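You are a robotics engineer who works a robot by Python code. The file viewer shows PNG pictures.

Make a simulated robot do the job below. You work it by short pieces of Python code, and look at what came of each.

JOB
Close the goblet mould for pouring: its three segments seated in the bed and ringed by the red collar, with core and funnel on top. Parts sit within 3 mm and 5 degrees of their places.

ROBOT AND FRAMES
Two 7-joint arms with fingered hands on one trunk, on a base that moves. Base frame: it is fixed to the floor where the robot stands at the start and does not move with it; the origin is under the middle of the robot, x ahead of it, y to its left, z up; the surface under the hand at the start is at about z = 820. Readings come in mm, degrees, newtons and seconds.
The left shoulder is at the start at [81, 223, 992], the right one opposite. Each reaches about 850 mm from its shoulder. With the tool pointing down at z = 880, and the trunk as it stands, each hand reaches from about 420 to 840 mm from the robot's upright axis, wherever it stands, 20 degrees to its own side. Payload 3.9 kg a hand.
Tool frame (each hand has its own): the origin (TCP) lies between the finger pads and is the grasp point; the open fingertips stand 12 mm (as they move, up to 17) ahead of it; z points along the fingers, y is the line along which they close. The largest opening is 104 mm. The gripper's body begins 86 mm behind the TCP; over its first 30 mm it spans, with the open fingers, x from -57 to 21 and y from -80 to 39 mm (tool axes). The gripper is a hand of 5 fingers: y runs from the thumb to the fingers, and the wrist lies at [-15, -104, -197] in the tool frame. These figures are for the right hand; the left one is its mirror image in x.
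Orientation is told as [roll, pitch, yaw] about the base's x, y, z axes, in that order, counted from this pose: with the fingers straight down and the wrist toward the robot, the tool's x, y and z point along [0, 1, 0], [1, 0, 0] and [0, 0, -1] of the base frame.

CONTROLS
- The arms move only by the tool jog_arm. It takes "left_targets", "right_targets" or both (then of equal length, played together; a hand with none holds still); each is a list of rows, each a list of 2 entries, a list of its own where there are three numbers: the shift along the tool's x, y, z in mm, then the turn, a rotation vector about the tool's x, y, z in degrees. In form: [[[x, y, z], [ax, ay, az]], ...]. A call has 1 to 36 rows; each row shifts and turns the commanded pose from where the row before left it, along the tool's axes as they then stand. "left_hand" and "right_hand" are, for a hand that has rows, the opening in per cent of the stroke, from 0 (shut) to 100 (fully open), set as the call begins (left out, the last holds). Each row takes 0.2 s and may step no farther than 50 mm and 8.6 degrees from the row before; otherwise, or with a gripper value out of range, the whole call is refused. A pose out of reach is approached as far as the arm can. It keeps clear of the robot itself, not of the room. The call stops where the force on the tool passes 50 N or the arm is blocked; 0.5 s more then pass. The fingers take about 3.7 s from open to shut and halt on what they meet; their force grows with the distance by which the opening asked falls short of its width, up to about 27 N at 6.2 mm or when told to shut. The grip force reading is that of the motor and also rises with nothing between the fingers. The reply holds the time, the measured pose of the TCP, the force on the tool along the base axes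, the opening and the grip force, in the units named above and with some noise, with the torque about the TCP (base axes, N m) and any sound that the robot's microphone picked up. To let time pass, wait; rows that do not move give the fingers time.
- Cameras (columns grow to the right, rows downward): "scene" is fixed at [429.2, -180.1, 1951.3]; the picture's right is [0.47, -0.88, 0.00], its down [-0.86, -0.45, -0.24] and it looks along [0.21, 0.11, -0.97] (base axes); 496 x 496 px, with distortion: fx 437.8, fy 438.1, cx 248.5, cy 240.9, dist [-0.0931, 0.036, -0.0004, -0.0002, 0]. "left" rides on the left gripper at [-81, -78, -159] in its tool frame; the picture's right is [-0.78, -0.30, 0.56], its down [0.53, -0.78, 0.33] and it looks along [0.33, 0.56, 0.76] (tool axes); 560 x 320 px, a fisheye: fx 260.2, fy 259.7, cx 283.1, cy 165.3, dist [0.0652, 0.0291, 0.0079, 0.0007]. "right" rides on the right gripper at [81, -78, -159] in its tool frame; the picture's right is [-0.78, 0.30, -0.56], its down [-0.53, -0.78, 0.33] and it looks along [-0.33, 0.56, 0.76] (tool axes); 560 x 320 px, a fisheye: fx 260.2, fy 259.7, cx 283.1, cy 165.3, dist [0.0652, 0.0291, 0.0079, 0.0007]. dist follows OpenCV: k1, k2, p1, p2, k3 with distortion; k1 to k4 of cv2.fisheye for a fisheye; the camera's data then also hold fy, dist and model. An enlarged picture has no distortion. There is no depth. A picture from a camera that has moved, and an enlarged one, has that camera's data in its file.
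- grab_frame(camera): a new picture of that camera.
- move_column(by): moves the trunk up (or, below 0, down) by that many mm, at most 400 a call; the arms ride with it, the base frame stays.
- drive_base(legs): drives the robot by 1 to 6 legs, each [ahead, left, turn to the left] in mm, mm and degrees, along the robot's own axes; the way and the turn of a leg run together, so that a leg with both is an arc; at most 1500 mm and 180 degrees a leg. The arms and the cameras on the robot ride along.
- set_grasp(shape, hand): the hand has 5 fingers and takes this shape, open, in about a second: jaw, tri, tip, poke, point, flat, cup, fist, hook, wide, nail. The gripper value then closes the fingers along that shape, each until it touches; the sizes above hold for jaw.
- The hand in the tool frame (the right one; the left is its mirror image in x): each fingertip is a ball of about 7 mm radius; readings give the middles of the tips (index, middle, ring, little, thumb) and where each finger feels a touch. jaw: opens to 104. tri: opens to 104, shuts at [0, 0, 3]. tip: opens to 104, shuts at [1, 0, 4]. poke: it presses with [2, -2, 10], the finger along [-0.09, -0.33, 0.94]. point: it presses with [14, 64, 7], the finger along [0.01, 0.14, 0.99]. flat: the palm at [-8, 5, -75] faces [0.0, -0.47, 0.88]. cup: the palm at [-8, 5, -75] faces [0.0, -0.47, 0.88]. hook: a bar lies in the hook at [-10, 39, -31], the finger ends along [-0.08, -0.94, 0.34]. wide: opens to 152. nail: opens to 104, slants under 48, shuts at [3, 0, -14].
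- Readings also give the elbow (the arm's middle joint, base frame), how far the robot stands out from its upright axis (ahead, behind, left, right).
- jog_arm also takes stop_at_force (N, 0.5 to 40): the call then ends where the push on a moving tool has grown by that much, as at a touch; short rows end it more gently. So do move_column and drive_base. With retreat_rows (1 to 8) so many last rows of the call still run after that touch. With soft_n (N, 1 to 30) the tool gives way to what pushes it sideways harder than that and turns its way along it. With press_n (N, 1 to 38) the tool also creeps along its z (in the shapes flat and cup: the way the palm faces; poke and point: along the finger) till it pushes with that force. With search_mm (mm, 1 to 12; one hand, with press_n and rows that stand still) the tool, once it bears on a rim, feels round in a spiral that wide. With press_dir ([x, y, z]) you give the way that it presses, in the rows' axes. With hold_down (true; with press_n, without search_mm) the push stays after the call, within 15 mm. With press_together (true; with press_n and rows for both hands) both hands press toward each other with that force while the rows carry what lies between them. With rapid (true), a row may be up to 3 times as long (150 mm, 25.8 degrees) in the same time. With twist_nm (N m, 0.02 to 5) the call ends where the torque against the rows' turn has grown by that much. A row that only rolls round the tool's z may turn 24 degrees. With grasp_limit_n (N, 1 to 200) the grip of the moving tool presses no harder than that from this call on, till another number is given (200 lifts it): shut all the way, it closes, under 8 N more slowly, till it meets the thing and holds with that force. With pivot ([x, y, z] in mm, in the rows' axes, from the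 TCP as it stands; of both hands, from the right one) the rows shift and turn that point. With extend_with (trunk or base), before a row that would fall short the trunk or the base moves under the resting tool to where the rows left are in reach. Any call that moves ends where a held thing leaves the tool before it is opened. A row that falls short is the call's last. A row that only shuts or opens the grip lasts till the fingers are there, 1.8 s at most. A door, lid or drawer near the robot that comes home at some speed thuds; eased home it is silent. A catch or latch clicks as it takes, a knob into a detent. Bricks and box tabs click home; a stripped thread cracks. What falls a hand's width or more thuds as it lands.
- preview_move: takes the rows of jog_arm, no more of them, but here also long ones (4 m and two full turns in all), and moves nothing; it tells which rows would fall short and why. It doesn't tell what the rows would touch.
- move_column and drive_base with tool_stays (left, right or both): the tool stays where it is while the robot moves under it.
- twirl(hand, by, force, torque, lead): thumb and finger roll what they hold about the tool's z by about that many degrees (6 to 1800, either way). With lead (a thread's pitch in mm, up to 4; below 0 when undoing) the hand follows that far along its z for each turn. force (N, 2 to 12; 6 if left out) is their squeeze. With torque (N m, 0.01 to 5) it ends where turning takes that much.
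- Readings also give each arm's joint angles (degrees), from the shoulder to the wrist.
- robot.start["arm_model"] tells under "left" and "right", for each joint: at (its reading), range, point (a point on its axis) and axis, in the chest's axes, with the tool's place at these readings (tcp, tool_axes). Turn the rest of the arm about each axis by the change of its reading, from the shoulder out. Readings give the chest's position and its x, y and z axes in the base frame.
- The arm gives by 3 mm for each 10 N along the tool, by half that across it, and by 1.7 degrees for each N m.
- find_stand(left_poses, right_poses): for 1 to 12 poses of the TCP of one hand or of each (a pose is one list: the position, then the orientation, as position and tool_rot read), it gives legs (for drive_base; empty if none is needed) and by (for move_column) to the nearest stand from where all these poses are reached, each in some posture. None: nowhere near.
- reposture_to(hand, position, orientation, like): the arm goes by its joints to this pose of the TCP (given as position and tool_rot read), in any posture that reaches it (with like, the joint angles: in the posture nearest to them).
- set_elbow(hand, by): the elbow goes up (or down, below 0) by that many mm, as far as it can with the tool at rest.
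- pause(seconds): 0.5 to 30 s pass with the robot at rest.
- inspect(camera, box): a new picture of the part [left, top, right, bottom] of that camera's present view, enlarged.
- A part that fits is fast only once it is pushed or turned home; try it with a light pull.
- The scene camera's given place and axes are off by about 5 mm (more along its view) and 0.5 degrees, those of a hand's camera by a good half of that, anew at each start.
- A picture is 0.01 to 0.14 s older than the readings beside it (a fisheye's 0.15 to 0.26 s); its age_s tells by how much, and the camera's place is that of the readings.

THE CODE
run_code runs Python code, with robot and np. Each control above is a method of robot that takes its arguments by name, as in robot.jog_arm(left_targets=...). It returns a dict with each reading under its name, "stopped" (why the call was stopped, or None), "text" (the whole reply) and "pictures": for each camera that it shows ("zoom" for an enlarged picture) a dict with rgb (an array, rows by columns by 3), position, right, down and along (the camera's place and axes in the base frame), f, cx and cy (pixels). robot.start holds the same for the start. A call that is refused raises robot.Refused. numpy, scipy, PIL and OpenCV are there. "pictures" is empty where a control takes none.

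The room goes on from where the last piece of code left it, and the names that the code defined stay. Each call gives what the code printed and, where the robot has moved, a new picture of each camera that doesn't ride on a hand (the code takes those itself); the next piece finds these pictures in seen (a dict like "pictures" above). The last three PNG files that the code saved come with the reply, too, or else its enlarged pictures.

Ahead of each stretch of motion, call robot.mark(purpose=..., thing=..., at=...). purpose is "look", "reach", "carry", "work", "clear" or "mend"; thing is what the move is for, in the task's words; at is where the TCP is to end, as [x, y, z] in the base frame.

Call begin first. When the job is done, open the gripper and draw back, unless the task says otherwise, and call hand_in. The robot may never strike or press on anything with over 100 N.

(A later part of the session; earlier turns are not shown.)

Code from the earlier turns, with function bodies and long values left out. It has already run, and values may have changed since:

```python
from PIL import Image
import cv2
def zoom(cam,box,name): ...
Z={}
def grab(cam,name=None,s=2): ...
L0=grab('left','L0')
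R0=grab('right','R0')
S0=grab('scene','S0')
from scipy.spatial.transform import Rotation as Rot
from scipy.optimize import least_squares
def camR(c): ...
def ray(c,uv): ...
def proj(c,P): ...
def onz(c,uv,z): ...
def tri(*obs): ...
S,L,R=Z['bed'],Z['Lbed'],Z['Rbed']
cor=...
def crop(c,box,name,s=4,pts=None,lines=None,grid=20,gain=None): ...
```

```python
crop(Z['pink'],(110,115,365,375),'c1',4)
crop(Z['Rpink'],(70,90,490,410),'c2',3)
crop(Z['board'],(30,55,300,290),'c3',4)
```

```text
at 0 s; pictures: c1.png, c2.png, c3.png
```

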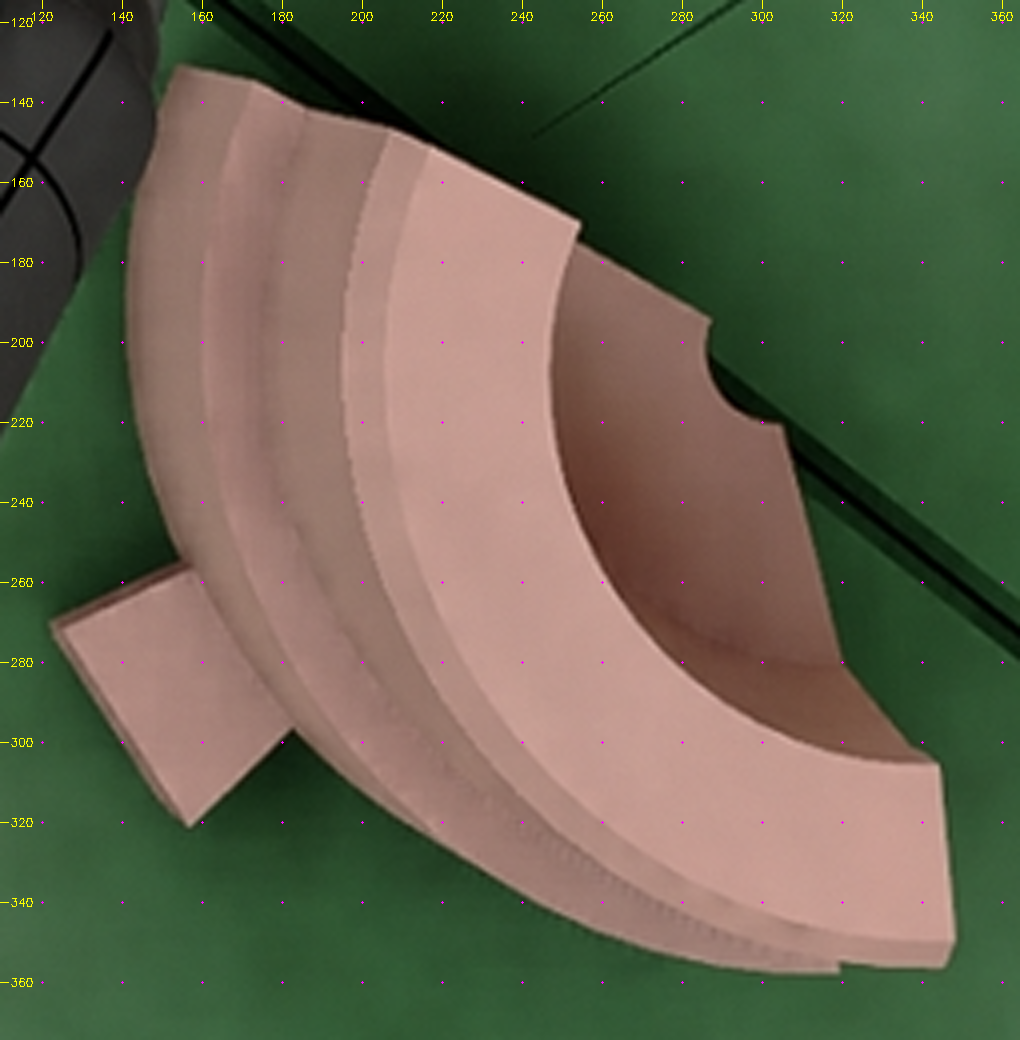

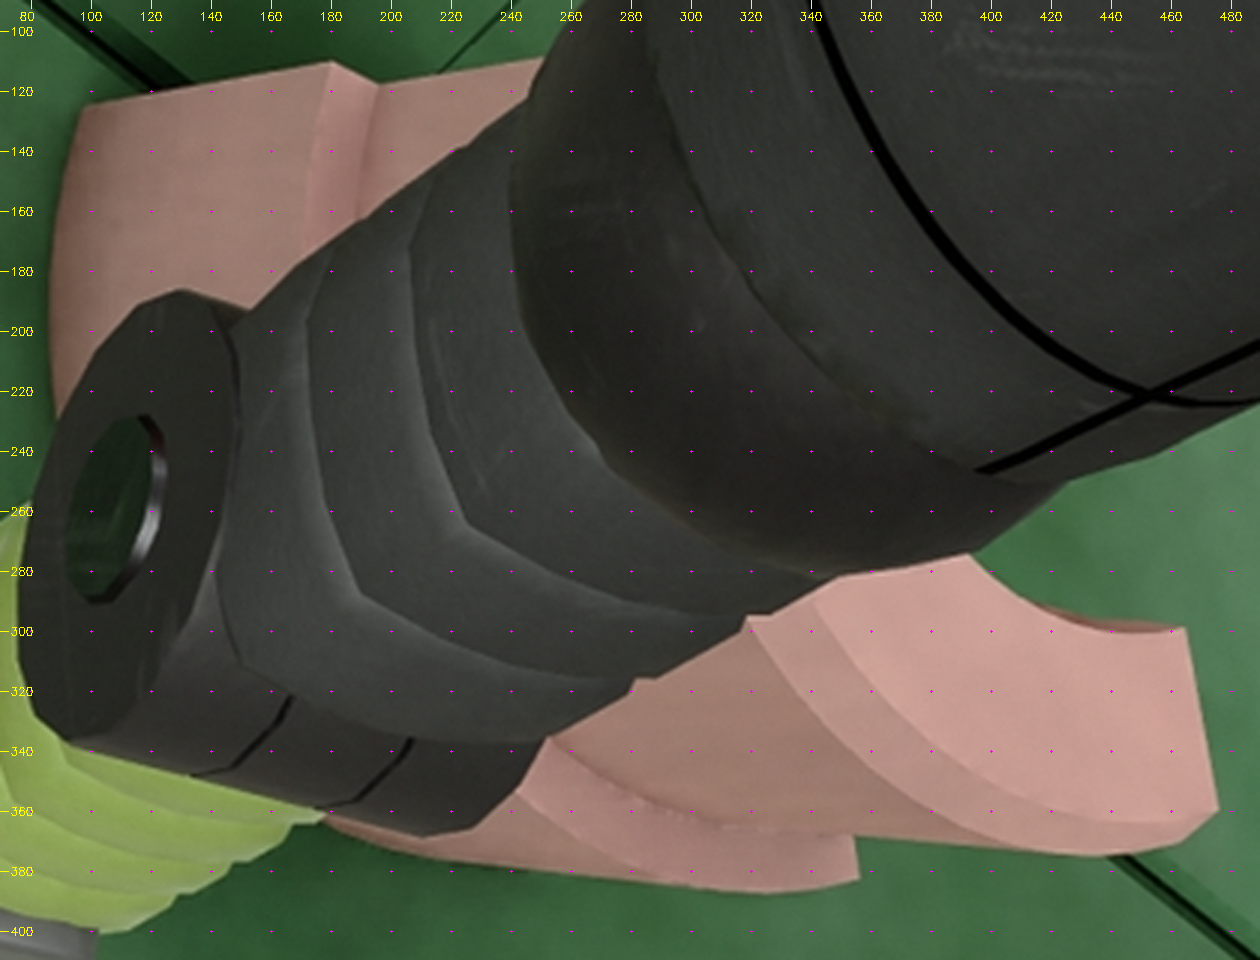

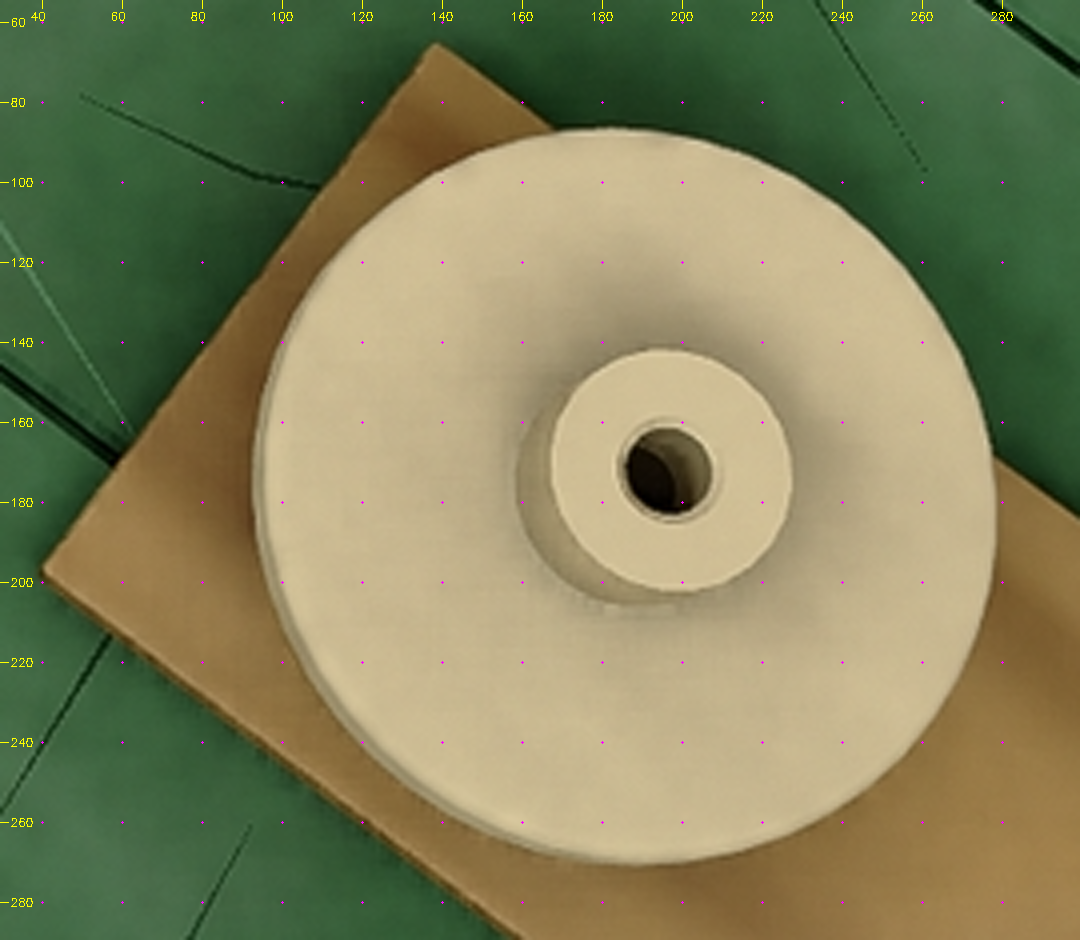

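```python
PAR={};PRI={}
def par(n,v,s=None):
    if n not in PAR: PAR[n]=float(v)
    if s is not None: PRI[n]=(float(v),s)
for cam,sp,sr in (('scene',4,.4),('left',2.2,.22),('right',2.2,.22)):
    for i in range(3):
        par(f'{cam}_t{i}',0,sp*(1.7 if i==2 else 1)); par(f'{cam}_r{i}',0,sr)
def tag(c,cam,pose):
    c['cam']=cam; c['pose']=pose; c['R']=camR(c)
    if cam!='scene':
        for i in range(3): par(f'{pose}_t{i}',0,.3); par(f'{pose}_r{i}',0,.07)
    return c
def fixcam(c,p=None):
    p=p or PAR; cam=c['cam']
    t=np.array([p[f'{cam}_t{i}'] for i in range(3)]); r=np.array([p[f'{cam}_r{i}'] for i in range(3)])
    if cam!='scene':
        t=t+np.array([p[f"{c['pose']}_t{i}"] for i in range(3)]); r=r+np.array([p[f"{c['pose']}_r{i}"] for i in range(3)])
    Rm=c['R']@Rot.from_rotvec(np.radians(r)).as_matrix()
    d=dict(c); d['position']=c['position']+c['R']@t; d['right'],d['down'],d['along']=Rm.T; d['Rf']=Rm
    return d
def fproj(d,P):
    if 'model' in d: return proj(d,P)
    q=(np.atleast_2d(P)-d['position'])@d['Rf']
    return q[:,:2]/q[:,2:]*d['f']+[d['cx'],d['cy']]
for k,c in Z.items():
    if k[0]=='L': tag(c,'left','L0')
    elif k[0]=='R': tag(c,'right','R0')
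    else: tag(c,'scene','S')
tag(L0,'left','L0');tag(R0,'right','R0');tag(S0,'scene','S')
par('zt',820,8)
for n,v in dict(r_in=33,r_top=47,r_up=50,r_low=55,H=95,Hc=90,Hs=48,Hb=1,r_tab=70,Ht=12,r_k=27,Hk=55,r_s=8,Hs1=35,Hs0=10).items(): par(n,v,30)
PRI['Hb']=(1,.7)
for s,(x,y,ph,h) in dict(white=(850,210,-140,70),blue=(735,90,0,50),pink=(440,-400,170,60)).items():
    par(s+'_x',x);par(s+'_y',y);par(s+'_ph',ph);par(s+'_h',h);par(s+'_th',10,10);par(s+'_to',0,10)
PROF=dict(it=('r_in','H'),top=('r_top','H'),ch=('r_up','Hc'),si=('r_up','Hs'),so=('r_low','Hs'),bo=('r_low','Hb'),k=('r_k','Hk'),s1=('r_s','Hs1'),s0=('r_s','Hs0'),tr=('r_low','Ht'),tt=('r_tab','Ht'))
def seglocal(p,s,f,sg):
    r,h=PROF[f]
    a=np.radians(p[s+'_to']+sg*p[s+'_th'] if f in('tr','tt') else sg*p[s+'_h'])
    return np.array([p[r]*np.cos(a),p[r]*np.sin(a),p[h]])
def Rz(a):
    a=np.radians(a);c,s=np.cos(a),np.sin(a);return np.array([[c,-s,0],[s,c,0],[0,0,1]])
def segpt(s,f,sg):
    return lambda p: Rz(p[s+'_ph'])@seglocal(p,s,f,sg)+[p[s+'_x'],p[s+'_y'],p['zt']]
OBS=[]
def ob(pic,fn,uv,sig=.7,name=''): OBS.append((pic,fn,np.array(uv,float),sig,name))
def segobs(pic,s,d,mk=segpt):
    for k,uv in d.items():
        f=k[:-1]; ob(pic,mk(s,f,1 if k[-1]=='+' else -1),uv,2 if f=='bo' else .8,s+k)
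segobs('white','white',{'it+':(310,77.5),'top+':(357,83.7),'ch+':(368.5,95),'si+':(388,172.3),'so+':(405.5,174.5),'bo+':(423.5,251),'it-':(118.7,114.7),'top-':(76.7,137.7),'ch-':(73,152),'si-':(103.8,227.7),'so-':(88.8,236.3),'bo-':(120,310),'tr+':(320.7,354),'tr-':(252,367.5),'tt+':(337,390),'tt-':(250.2,407)})
segobs('Lseg','white',{'it+':(101.5,243),'top+':(117,223.3),'ch+':(127,225.5),'so+':(181,262.3),'it-':(58.7,332.3),'top-':(54,353.5),'ch-':(60,363),'so-':(112.5,407.3),'tt+':(248.7,354.7),'tt-':(229,396.7),'tr-':(217,389),'tr+':(232.3,356.3)})
segobs('blue','blue',{'it+':(120.3,176),'top+':(95,131),'so+':(107.3,181),'it-':(288.3,232.3),'top-':(340,214),'ch-':(351,217.7),'si-':(363,279.5),'so-':(382.3,273),'bo-':(394,337),'k+':(148,243.7),'k-':(283.3,289),'s1+':(190,326.3),'s1-':(223.3,337),'s0+':(203,365),'s0-':(235.5,376)})
segobs('Lseg','blue',{'it+':(325,285),'top+':(299,291),'ch+':(300,298),'so+':(338,348),'bo+':(384.5,393.5),'it-':(402.3,209.7),'top-':(410.7,182.3),'ch-':(418,185),'so-':(460.5,233.5),'bo-':(499,290),'k+':(373,324),'k-':(434.7,266.7),'s1+':(425.3,336.3),'s1-':(440.3,322.5),'s0+':(451.5,368),'s0-':(467,354.7)})
segobs('pink','pink',{'it+':(344.5,305.5),'top+':(348.3,349.5),'ch+':(346,356.3),'so+':(319.5,357.7),'it-':(254.6,170),'top-':(217.5,151),'ch-':(207,146.5),'si-':(186,141.5),'so-':(173,134.5),'bo-':(154.5,131),'tr-':(157.5,257),'tt-':(125,272),'tt+':(157,321)})
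segobs('Rpink','pink',{'it+':(464.7,299),'top+':(475.7,359.7),'ch+':(463,370.5),'so+':(356,382.5),'so-':(180,110),'si-':(196,118),'bo-':(97,125)})
for n,v in dict(bx=572,by=-105,zb=832,hr=10,Ro=72,Ri=57,Ri2=59,aNa=60,aNb=75,aWb=175,aWc=200,aMc=310,aMa=330).items(): par(n,v)
def rimpt(a,r='Ro',top=1):
    return lambda p: np.array([p['bx']+p[r]*np.cos(np.radians(p['a'+a])),p['by']+p[r]*np.sin(np.radians(p['a'+a])),p['zb']+top*p['hr']])
for a,uvs in dict(Na=[(178.5,141.8),(83.3,323.8),(277.8,154.8)],Nb=[(157.3,160.2),(89.6,341.8),(248.3,165.2)],Wb=[(183.6,341.5),(286,368.5),(264.8,354)],Wc=[(234.6,358),(336.3,332),(330.6,378.3)],Mc=[(362.5,213.2),(233.2,209.8),(475,261.8)],Ma=[(346.4,176),(189.6,216.8),(460,227.5)]).items():
    for pic,uv in zip(('bed','Lbed','Rbed'),uvs): ob(pic,rimpt(a),uv,.5,a)
for pic,a,r,uv in [('Lbed','Na','Ro',(84.5,331.3)),('Lbed','Wc','Ro',(330.3,341)),('Rbed','Wc','Ro',(327.8,384.8)),('Rbed','Wb','Ro',(263.5,361.3)),('Lbed','Wc','Ri',(301,333)),('Lbed','Na','Ri',(106.3,326.3)),('Lbed','Ma','Ri',(190.5,242)),('Lbed','Mc','Ri',(225.3,237.5)),('Rbed','Na','Ri',(290.7,187.7)),('Rbed','Ma','Ri',(436,242.3)),('Rbed','Ma','Ro',(455.3,237)),('Rbed','Na','Ro',(275.5,166))]:
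    ob(pic,rimpt(a,r,0),uv,.7,a+r+'0')
def free(n,P0,zfn=None):
    par(n+'_x',P0[0]);par(n+'_y',P0[1])
    if zfn is None: par(n+'_z',P0[2]); return lambda p:np.array([p[n+'_x'],p[n+'_y'],p[n+'_z']])
    return lambda p:np.array([p[n+'_x'],p[n+'_y'],zfn(p)])
LM={}
for i,(s,l,r) in enumerate(cor[:4]):
    LM[f'bc{i}']=fn=free(f'bc{i}',tri((S,s),(L,l))[0],lambda p:p['zb']-.5)
    for pic,uv in zip(('bed','Lbed','Rbed'),(s,l,r)): ob(pic,fn,uv,1.5,f'bc{i}')
par('zboard',830)
for i,(s,l,r) in enumerate([((138.5,65.5),(309,33),(191,87)),((40.5,196.5),(415,102),(54,273))]):
    LM[f'bd{i}']=fn=free(f'bd{i}',onz(Z['board'],s,830),lambda p:p['zboard'])
    for pic,uv in zip(('board','Lbed','Rboard'),(s,l,r)): ob(pic,fn,uv,2,f'bd{i}')
CIRC=[]  # (pic, fn(p)->(centre,radius,normal), uvs, sig, name)
EXTRA=[]
def resid(p,detail=False):
    cams={}; out=[]; det=[]
    def C(k):
        if k not in cams: cams[k]=fixcam(Z[k],p)
        return cams[k]
    for pic,fn,uv,sig,name in OBS:
        e=fproj(C(pic),fn(p))[0]-uv; out.append(e/sig); det.append((pic,name,e,sig))
    for pic,fn,uvs,sig,name in CIRC:
        d=C(pic); c,r,n=fn(p)
        D=np.c_[(uvs-[d['cx'],d['cy']])/d['f'],np.ones(len(uvs))]@d['Rf'].T
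        t=((c-d['position'])@n)/(D@n); Q=d['position']+D*t[:,None]-c
        U=Q/np.linalg.norm(Q,axis=1)[:,None]; P=c+U*r; T=np.cross(n,U)
        u0=fproj(d,P); u1=fproj(d,P+T*.1)-u0; u1/=np.linalg.norm(u1,axis=1)[:,None]
        e=(uvs-u0)[:,0]*u1[:,1]-(uvs-u0)[:,1]*u1[:,0]
        out.append(e/sig); det.append((pic,name,e,sig))
    for fn in EXTRA: out.append(np.atleast_1d(fn(p)))
    out.append(np.array([(p[n]-v)/s for n,(v,s) in PRI.items()]))
    return det if detail else np.concatenate(out)
SD={}
def solve(names=None,thr=2.2):
    names=names or list(PAR)
    def f(x):
        p=dict(PAR); p.update(zip(names,x)); return resid(p)
    r=least_squares(f,[PAR[n] for n in names],loss='soft_l1',f_scale=2.,max_nfev=40,x_scale='jac')
    PAR.update(zip(names,map(float,r.x)))
    cov=np.linalg.pinv(r.jac.T@r.jac); SD.update(zip(names,np.sqrt(np.abs(np.diag(cov)))))
    print('cost',round(2*r.cost,1),'n',len(r.fun)-len(names))
    for pic,name,e,sig in resid(PAR,True):
        if np.abs(e).max()>thr*sig: print('  big',pic,name,e if len(e)<9 else (e.std(),np.abs(e).max()))
def show(*pre):
    print(', '.join(f'{n}={v:.2f}({SD.get(n,0):.2f})' for n,v in PAR.items() if not pre or n.startswith(pre)))
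solve();show()
```

```text
cost 57.1 n 216
  big Lbed bc3 [-0.42 -3.34]
scene_t0=4.22(2.48), scene_r0=-0.07(0.09), scene_t1=-1.19(2.37), scene_r1=-0.08(0.09), scene_t2=-1.07(5.06), scene_r2=-0.26(0.17), left_t0=1.07(1.80), left_r0=0.14(0.14), left_t1=-0.73(1.77), left_r1=0.14(0.11), left_t2=-0.27(2.48), left_r2=-0.23(0.15), right_t0=-1.95(1.86), right_r0=0.19(0.15), right_t1=-0.40(1.74), right_r1=-0.02(0.15), right_t2=-4.90(2.55), right_r2=0.33(0.16), L0_t0=0.02(0.30), L0_r0=0.01(0.07), L0_t1=-0.01(0.30), L0_r1=0.01(0.07), L0_t2=-0.00(0.30), L0_r2=-0.02(0.07), R0_t0=-0.03(0.30), R0_r0=0.02(0.07), R0_t1=-0.01(0.30), R0_r1=-0.00(0.07), R0_t2=-0.03(0.30), R0_r2=0.03(0.07), zt=818.07(4.30), r_in=33.54(0.28), r_top=49.08(0.39), r_up=52.07(0.40), r_low=58.04(0.45), H=109.41(1.22), Hc=103.37(1.20), Hs=54.39(1.03), Hb=0.95(0.70), r_tab=72.98(0.59), Ht=11.04(1.06), r_k=28.04(0.29), Hk=69.29(1.13), r_s=7.03(0.15), Hs1=49.36(1.09), Hs0=15.07(1.06), white_x=881.99(4.58), white_y=294.75(3.35), white_ph=-139.71(0.21), white_h=429.54(0.35), white_th=12.15(0.12), white_to=-0.00(0.16), blue_x=720.58(3.45), blue_y=122.94(2.30), blue_ph=8.59(0.21), blue_h=49.49(0.18), blue_th=10.00(10.00), blue_to=0.00(10.00), pink_x=479.41(2.42), pink_y=-406.10(3.20), pink_ph=150.92(0.21), pink_h=59.73(0.25), pink_th=8.96(0.16), pink_to=0.08(0.22), bx=570.92(2.58), by=-106.00(1.87), zb=833.77(4.22), hr=11.52(0.33), Ro=74.09(0.55), Ri=59.08(0.48), Ri2=-136.04(0.00), aNa=62.94(0.23), aNb=76.69(0.25), aWb=177.10(0.22), aWc=202.88(0.22), aMc=310.25(0.24), aMa=329.83(0.23), bc0_x=678.96(3.25), bc0_y=-29.96(2.00), bc1_x=646.39(3.10), bc1_y=-215.36(2.35), bc2_x=461.31(2.22), bc2_y=-181.41(2.09), bc3_x=494.16(2.31), bc3_y=2.36(1.86), zboard=822.96(4.52), bd0_x=733.92(3.77), bd0_y=-308.86(2.93), bd1_x=625.24(3.07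), bd1_y=-288.62(2.71)
at 0 s; pictures: none, as the robot has not moved
```

```python
PAR['white_h']-=360; PAR.pop('Ri2')
Z['Lcore']=tag(zoom('left',[480,0,560,50],'c1'),'left','L0')
Z['Rcollar']=tag(zoom('right',[0,0,70,60],'c2'),'right','R0')
crop(Z['collar'],(100,40,410,450),'c3',3)
```

```text
at 0 s; pictures: c1.png, c2.png, c3.png
```

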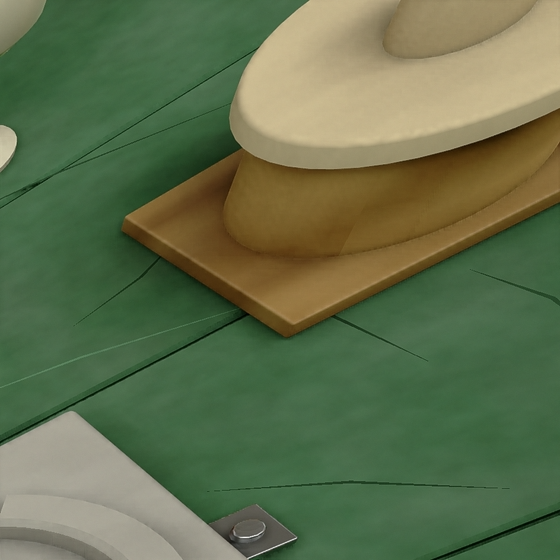

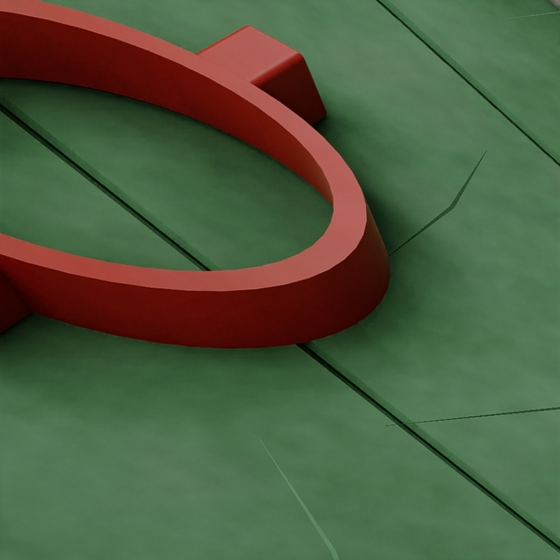

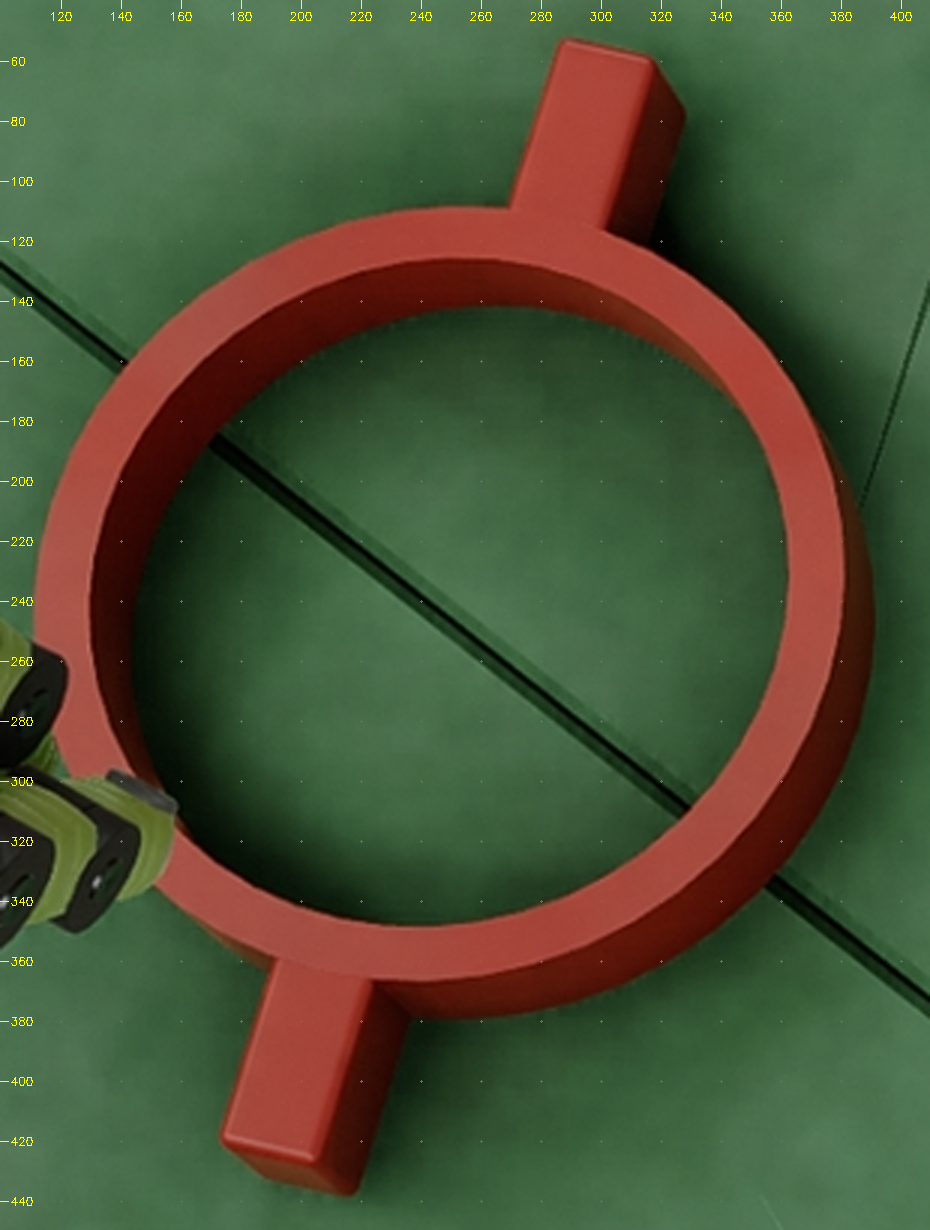

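```python
from scipy.ndimage import map_coordinates, gaussian_filter
UP=np.array([0,0,1.])
def circ(pic,fn,uvs,sig=.8,name=''):
    global CIRC
    CIRC[:]=[c for c in CIRC if not(c[0]==pic and c[4]==name)]
    CIRC.append((pic,fn,np.array(uvs,float),sig,name))
for n,v in dict(col_x=590,col_y=225,col_h=25,col_ro=62,col_ri=53,col_rb=53,col_ph=10,lug_r=90,lug_w=7.5,
   core_x=665,core_y=-355,core_z=880,core_r=56,core_t=8,knob_r=18,knob_h=28,hole_r=6.5,hold_r=40).items(): par(n,v)
CF={}
CF['col_o']=lambda p:(np.array([p['col_x'],p['col_y'],p['zt']+p['col_h']]),p['col_ro'],UP)
CF['col_i']=lambda p:(np.array([p['col_x'],p['col_y'],p['zt']+p['col_h']]),p['col_ri'],UP)
CF['col_ob']=lambda p:(np.array([p['col_x'],p['col_y'],p['zt']]),p['col_ro'],UP)
CF['col_ib']=lambda p:(np.array([p['col_x'],p['col_y'],p['zt']]),p['col_rb'],UP)
CF['core_top']=lambda p:(np.array([p['core_x'],p['core_y'],p['core_z']]),p['core_r'],UP)
CF['core_bot']=lambda p:(np.array([p['core_x'],p['core_y'],p['core_z']-p['core_t']]),p['core_r'],UP)
CF['knob_top']=lambda p:(np.array([p['core_x'],p['core_y'],p['core_z']+p['knob_h']]),p['knob_r'],UP)
CF['knob_bot']=lambda p:(np.array([p['core_x'],p['core_y'],p['core_z']]),p['knob_r'],UP)
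CF['hole']=lambda p:(np.array([p['core_x'],p['core_y'],p['core_z']+p['knob_h']-1.5]),p['hole_r'],UP)
CF['holder']=lambda p:(np.array([p['core_x'],p['core_y'],p['zboard']]),p['hold_r'],UP)
def cc(pic,name,uvs,sig=1): circ(pic,CF[name],uvs,sig,name)
cc('collar','col_o',[(255,108.3),(143,161),(111,245),(240,366.7),(381,230),(340,137.5)])
cc('collar','col_i',[(255,125.7),(129.7,243),(240,348.3),(362.7,231),(330,309)])
cc('collar','col_ob',[(252,379.5),(391,250),(358,331)])
cc('collar','col_ib',[(268,141.5),(172,184),(143.5,255)],1.5)
cc('Lcollar','col_o',[(270,57),(69,290),(225,452),(427,235),(80,346)])
cc('Lcollar','col_i',[(270,82),(91,280),(230,424),(399,230)])
cc('Lcollar','col_ob',[(459,245),(262,465),(454,202)])
cc('Lcollar','col_ib',[(295,106),(128,290),(132,327)],1.5)
cc('Rcollar','col_o',[(225,291),(367,212),(100,280)],1.5)
cc('Rcollar','col_i',[(210,270),(333,205),(100,260)],1.5)
cc('Rcollar','col_ob',[(245,348),(389,270),(100,336)],1.5)
def lugpt(e,s): return lambda p:np.array([p['col_x'],p['col_y'],p['zt']+p['col_h']])+Rz(p['col_ph'])@[e*p['lug_r'],s*p['lug_w'],0]
for pic,e,s,uv in [('collar',1,1,(287,52)),('collar',1,-1,(318,59)),('collar',-1,1,(173,419)),('collar',-1,-1,(206,427)),('Lcollar',1,1,(79,80)),('Lcollar',1,-1,(108,51)),('Lcollar',-1,1,(399,494)),('Lcollar',-1,-1,(438,459))]:
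    ob(pic,lugpt(e,s),uv,1.5,'lug')
cc('board','core_top',[(182,86.3),(278.7,182),(250,114),(252,246)])
cc('board','core_bot',[(92.5,176),(120,243),(160,267)])
cc('board','knob_top',[(197,141.7),(227.6,173),(198,202.3),(167.3,171)])
cc('board','knob_bot',[(158.3,175),(185,205.5),(167,197)],1.5)
cc('board','hole',[(196.5,161.2),(207.6,172.5),(197,183.2),(185.7,172)])
cc('Rboard','core_top',[(290,79),(440,333),(250,88)],1.5)
cc('Rboard','core_bot',[(191,190),(355,382),(240,323)],1.5)
cc('Lcore','core_bot',[(315,169),(450,147),(245,152),(540,119)],2)
cc('Lcore','core_top',[(303,3),(256,50)],2)
cc('Lcore','knob_bot',[(420,58),(384,42),(500,34)],2)
cc('Lcore','holder',[(290,257),(223,215),(450,232)],3)
cc('Rboard','holder',[(143,250),(270,394),(190,355)],3)
# table marks
def land(n,obs,onT=True,sig=1.5):
    if n not in LM: LM[n]=free(n,onz(Z[obs[0][0]],obs[0][1],818),(lambda p:p['zt']) if onT else None)
    for pic,uv in obs: ob(pic,LM[n],uv,sig,n)
land('m1',[('collar',(413,127)),('Rcollar',(453,207))],sig=2)
land('m2',[('board',(93,98.5)),('Lcore',(120,291)),('Rboard',(117,127))],sig=3)
solve();show('zt','zb','col','lug','core','knob','hol','bx','by','white','blue','pink','scene','left','right')
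def cpts(c,r,n=UP,a0=0,a1=360,N=91):
    a=np.radians(np.linspace(a0,a1,N)); e1=np.array([1.,0,0])-n[0]*n; e1/=np.linalg.norm(e1); e2=np.cross(n,e1)
    return c+r*(np.cos(a)[:,None]*e1+np.sin(a)[:,None]*e2)
def over(pic,names,out,s=2,box=None,extra=[]):
    d=fixcam(Z[pic]); h,w=d['rgb'].shape[:2]
    crop(d,box or (0,0,w,h),out,s,lines=[fproj(d,cpts(*CF[n](PAR))) for n in names]+[fproj(d,e) for e in extra],grid=0)
over('Lcollar',['col_o','col_i','col_ob','col_ib'],'c1')
over('Rboard',['core_top','core_bot','knob_top','knob_bot','holder'],'c2')
crop(Z['funnel'],(110,125,380,360),'c3',4)
```

```text
cost 120.9 n 301
  big Lbed bc3 [-0.33 -3.51]
  big Lcore m2 [10.23 -7.67]
  big Rcollar col_ob [ 0.61  1.05 -3.99]
scene_t0=4.61(2.41), scene_r0=-0.10(0.09), scene_t1=-1.37(2.35), scene_r1=-0.09(0.08), scene_t2=-1.03(5.03), scene_r2=-0.28(0.17), left_t0=1.23(1.80), left_r0=0.14(0.13), left_t1=-0.88(1.78), left_r1=0.16(0.10), left_t2=-0.81(2.51), left_r2=-0.27(0.15), right_t0=-2.33(1.87), right_r0=0.19(0.14), right_t1=-0.50(1.72), right_r1=0.09(0.12), right_t2=-5.34(2.58), right_r2=0.30(0.15), zt=817.23(4.32), white_x=881.31(4.57), white_y=294.17(3.34), white_ph=-139.68(0.21), white_h=69.54(0.35), white_th=12.15(0.12), white_to=-0.00(0.16), blue_x=720.13(3.44), blue_y=122.42(2.30), blue_ph=8.63(0.21), blue_h=49.47(0.18), blue_th=10.00(10.00), blue_to=0.00(10.00), pink_x=479.37(2.43), pink_y=-406.38(3.20), pink_ph=150.92(0.20), pink_h=59.78(0.25), pink_th=8.96(0.16), pink_to=0.12(0.21), bx=570.65(2.58), by=-106.46(1.87), zb=834.73(4.22), zboard=825.00(4.45), col_x=592.37(2.84), col_y=243.01(2.77), col_h=23.99(0.48), col_ro=61.00(0.47), col_ri=52.62(0.41), col_rb=53.47(0.51), col_ph=14.80(0.22), lug_r=89.37(0.70), lug_w=7.23(0.21), core_x=668.23(3.23), core_y=-357.25(3.01), core_z=884.22(4.02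), core_r=55.85(0.48), core_t=10.05(0.88), knob_r=17.77(0.29), knob_h=25.75(1.55), hole_r=6.55(0.30), hold_r=44.91(0.85)
at 0 s; pictures: c1.png, c2.png, c3.png
```

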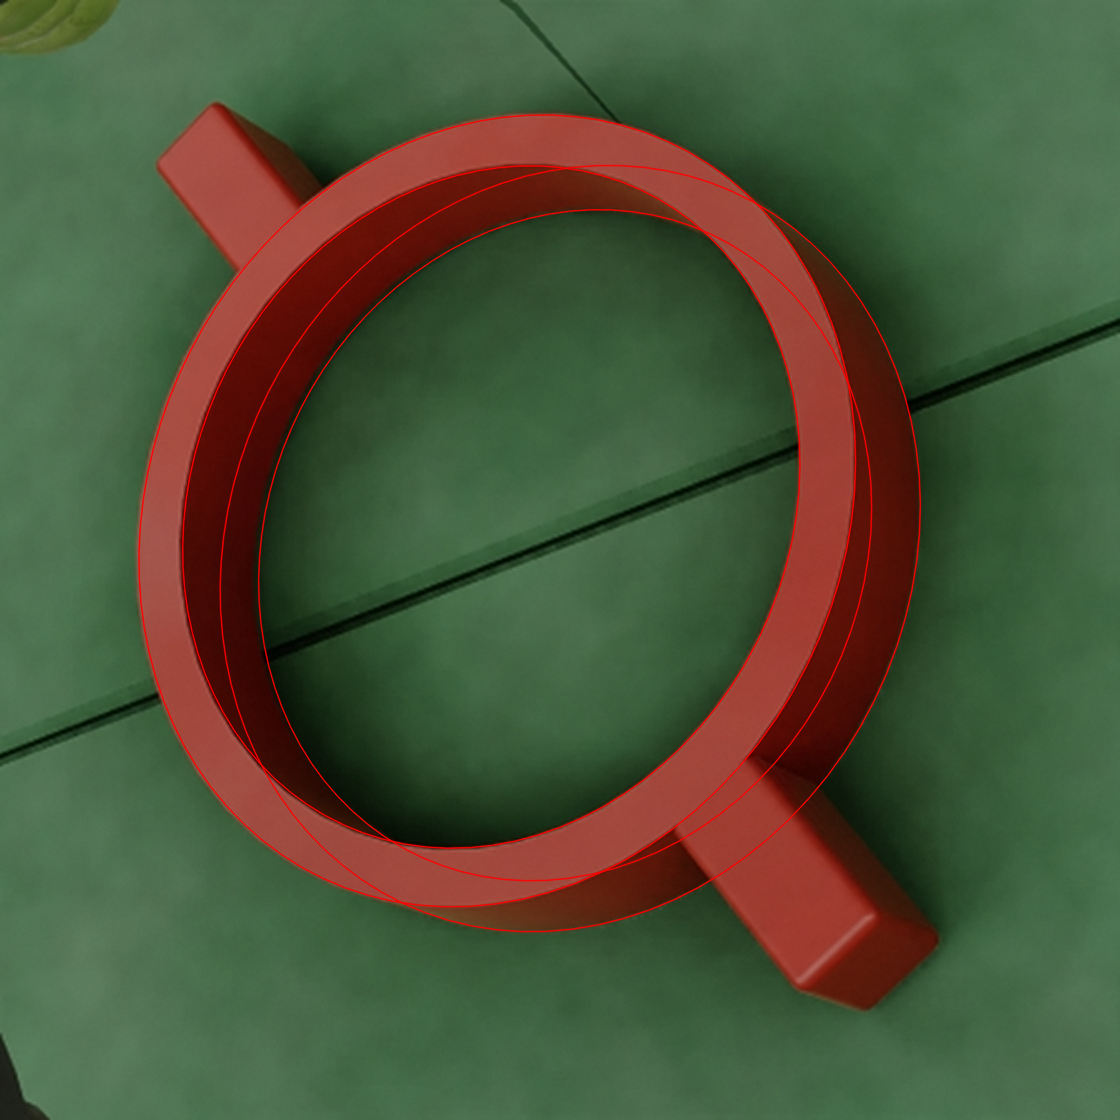

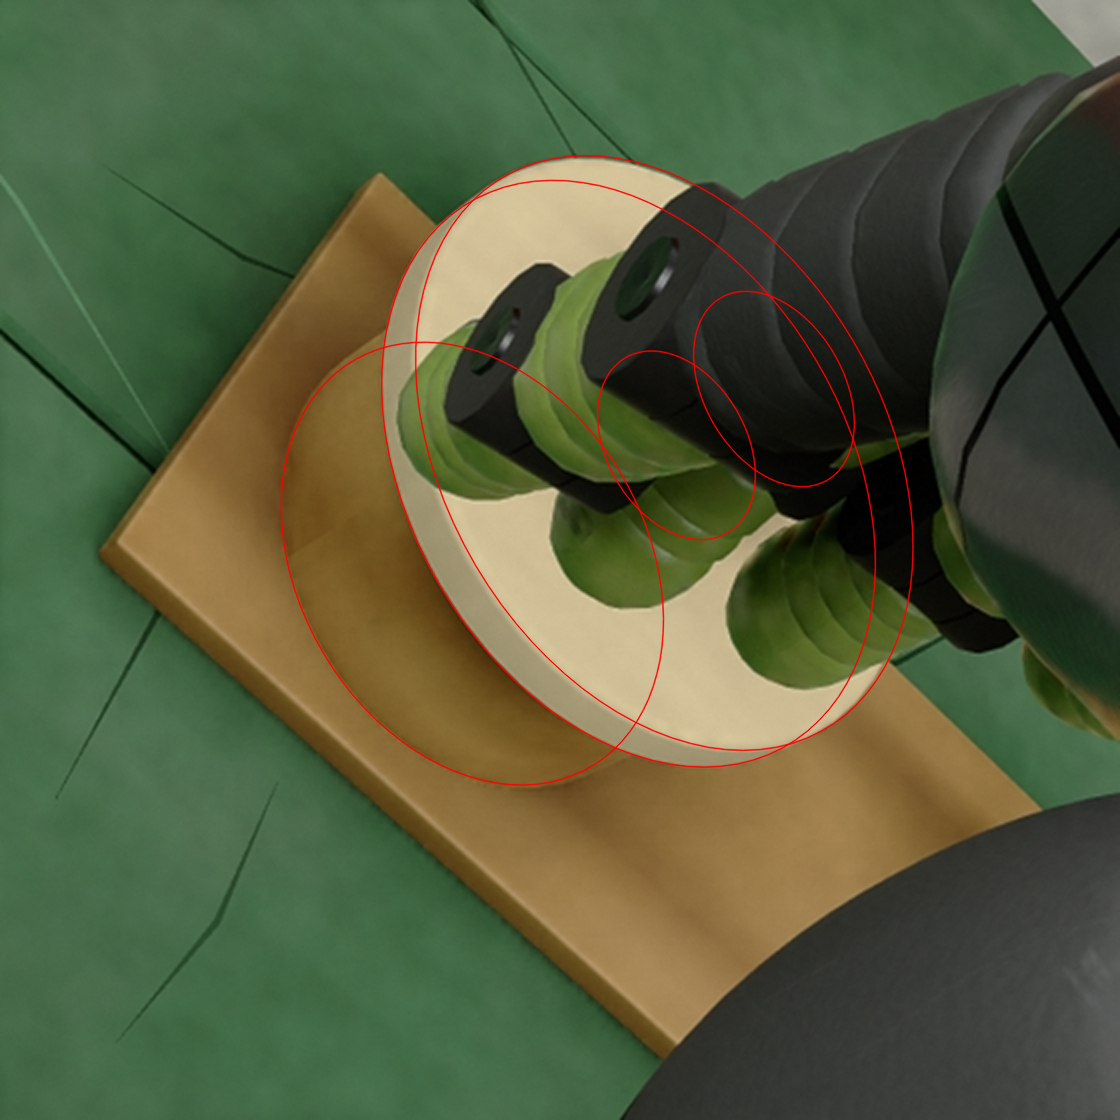

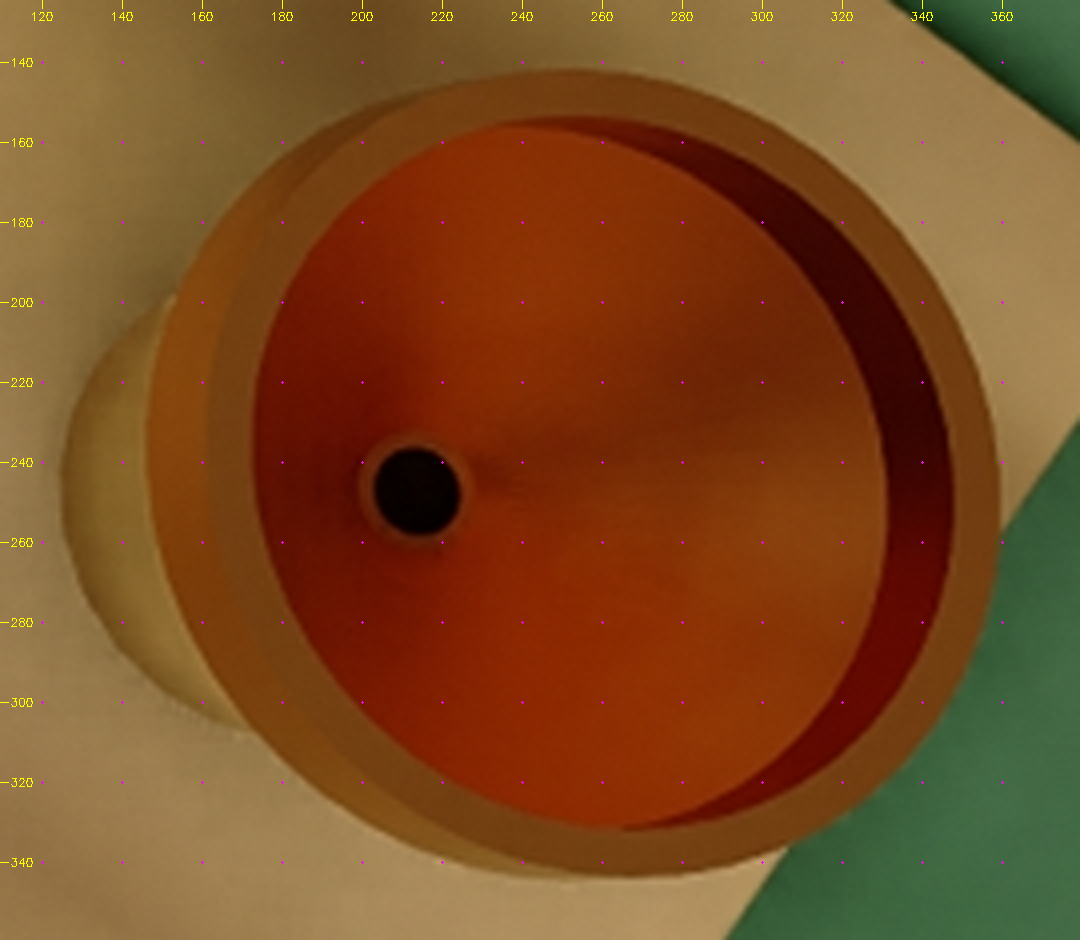

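```python
OBS[:]=[o for o in OBS if not(o[0]=='Lcore' and o[4]=='m2')]
R00=np.array([[0,1,0],[1,0,0],[0,0,-1.]]).T
def Rtool(rpy): return Rot.from_euler('xyz',rpy,degrees=True).as_matrix()@R00
def rpy_of(Rm): return Rot.from_matrix(Rm@R00.T).as_euler('xyz',degrees=True)
d=fixcam(S0)
print('table corners',onz(d,[(43,208),(181,62),(387,489)],818))
print('base front tri', onz(d,[(190,365),(205,375),(165,355)],250), onz(fixcam(L0),[(450,310),(470,280),(500,270)],250))
for n,v in dict(fun_x=645,fun_y=-490,fun_z=890,fun_r=26,fun_ri=23,fun_t=10,fh_r=17,fun_d=30,fun_hr=3).items(): par(n,v)
CF['fun_o']=lambda p:(np.array([p['fun_x'],p['fun_y'],p['fun_z']]),p['fun_r'],UP)
CF['fun_i']=lambda p:(np.array([p['fun_x'],p['fun_y'],p['fun_z']]),p['fun_ri'],UP)
CF['fun_ob']=lambda p:(np.array([p['fun_x'],p['fun_y'],p['fun_z']-p['fun_t']]),p['fun_r'],UP)
CF['fun_h']=lambda p:(np.array([p['fun_x'],p['fun_y'],p['fun_z']-p['fun_d']]),p['fun_hr'],UP)
CF['fh']=lambda p:(np.array([p['fun_x'],p['fun_y'],p['zboard']]),p['fh_r'],UP)
cc('funnel','fun_o',[(252,141.6),(360,253),(267,344),(161,236),(330,177)])
cc('funnel','fun_i',[(253,153.5),(348.3,250),(266,332.2),(172.7,236)])
cc('funnel','fun_ob',[(146,237),(175,309),(153.5,198.5)])
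cc('funnel','fun_h',[(213.5,236.3),(224.8,247.5),(214.3,258.4),(203,247)])
cc('funnel','fh',[(124.8,246),(152,198.5),(171,307.5),(140,288)],1.5)
solve([n for n in PAR if n.startswith(('fun','fh'))]);show('fun','fh')
def u(a): return np.array([np.cos(np.radians(a)),np.sin(np.radians(a)),0])
P=PAR
def sp(s): return np.array([P[s+'_x'],P[s+'_y'],P['zt']])
B=np.array([P['bx'],P['by'],P['zb']])
def pose(p,y): return [*map(float,np.round(p,1)),0,0,float(y)]
lp=[pose(sp('white')+43*u(220)+[0,0,94],40),pose(sp('white')+43*u(220)+[0,0,160],40),pose(B+43*u(190)+[0,0,94],10),pose(B+43*u(190)+[0,0,160],10),
    pose([666,262,828],-75),pose(B+76*u(45)+[0,0,66],-45),pose(B+76*u(45)+[0,0,150],-45)]
rp=[pose(sp('pink')+43*u(151)+[0,0,94],-29),pose(sp('pink')+43*u(151)+[0,0,160],-29),pose(B+43*u(320)+[0,0,94],140),pose(B+43*u(320)+[0,0,150],140),
    pose(sp('blue')+43*u(8.6)+[0,0,94],8.6),pose(sp('blue')+43*u(8.6)+[0,0,150],8.6),pose(B+43*u(70)+[0,0,94],70),pose([668,-357,895],20),pose([645,-490,885],20),pose(B+[0,0,220],30)]
print(robot.find_stand(left_poses=lp,right_poses=rp))
for q in lp: print('L',q,{k:v for k,v in robot.find_stand(left_poses=[q]).items() if k in('legs','by')})
for q in rp: print('R',q,{k:v for k,v in robot.find_stand(right_poses=[q]).items() if k in('legs','by')})
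```

```text
table corners [[ 488.85  492.8   818.  ]
 [1067.87  387.17  818.  ]
 [ 288.13 -640.44  818.  ]]
base front tri [[266.82 -21.02 250.  ]
 [261.8  -88.82 250.  ]
 [253.47  80.96 250.  ]] [[227.13 144.92 250.  ]
 [287.    40.39 250.  ]
 [269.34 -61.5  250.  ]]
cost 108.4 n 421
  big Lbed bc3 [-0.33 -3.51]
  big Rcollar col_ob [ 0.61  1.05 -3.99]
fun_x=644.36(0.43), fun_y=-496.08(0.62), fun_z=886.97(2.15), fun_r=26.04(0.13), fun_ri=22.99(0.14), fun_t=12.18(0.81), fh_r=16.04(0.52), fun_d=36.15(0.66), fun_hr=2.95(0.13)
{'stopped': None, 'text': 'legs: [[225.0, 75.0, 0.0], [0.0, 0.0, -15.0]]\nby: 100.0', 'legs': [[225.0, 75.0, 0.0], [0.0, 0.0, -15.0]], 'by': 100.0, 'pictures': {}}
L [848.4, 266.5, 911.2, 0, 0, 40.0] {'legs': [[225.0, 0.0, 0.0]], 'by': 0.0}
L [848.4, 266.5, 977.2, 0, 0, 40.0] {'legs': [[225.0, 0.0, 0.0]], 'by': 0.0}
L [528.3, -113.9, 928.7, 0, 0, 10.0] {'legs': [], 'by': 0.0}
L [528.3, -113.9, 994.7, 0, 0, 10.0] {'legs': [[0.0, -75.0, 0.0]], 'by': 0.0}
L [666.0, 262.0, 828.0, 0, 0, -75.0] {'legs': [[75.0, 75.0, 0.0]], 'by': 0.0}
L [624.4, -52.7, 900.7, 0, 0, -45.0] {'legs': [[75.0, 0.0, 0.0]], 'by': 0.0}
L [624.4, -52.7, 984.7, 0, 0, -45.0] {'legs': [[75.0, 0.0, 0.0]], 'by': 0.0}
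R [441.8, -385.5, 911.2, 0, 0, -29.0] {'legs': [], 'by': 0.0}
R [441.8, -385.5, 977.2, 0, 0, -29.0] {'legs': [], 'by': 0.0}
R [603.6, -134.1, 928.7, 0, 0, 140.0] {'legs': [[150.0, 0.0, 0.0]], 'by': 0.0}
R [603.6, -134.1, 984.7, 0, 0, 140.0] {'legs': [[150.0, 0.0, 0.0]], 'by': 0.0}
R [762.6, 128.8, 911.2, 0, 0, 8.6] {'legs': [[150.0, 75.0, 0.0]], 'by': 0.0}
R [762.6, 128.8, 967.2, 0, 0, 8.6] {'legs': [[150.0, 150.0, 0.0]], 'by': 0.0}
R [585.4, -66.1, 928.7, 0, 0, 70.0] {'legs': [], 'by': 0.0}
R [668.0, -357.0, 895.0, 0, 0, 20.0] {'legs': [[75.0, 0.0, 0.0]], 'by': 0.0}
R [645.0, -490.0, 885.0, 0, 0, 20.0] {'legs': [[75.0, -75.0, 0.0]], 'by': 0.0}
R [570.7, -106.5, 1054.7, 0, 0, 30.0] {'legs': [], 'by': 0.0}
at 0 s; pictures: scene
```

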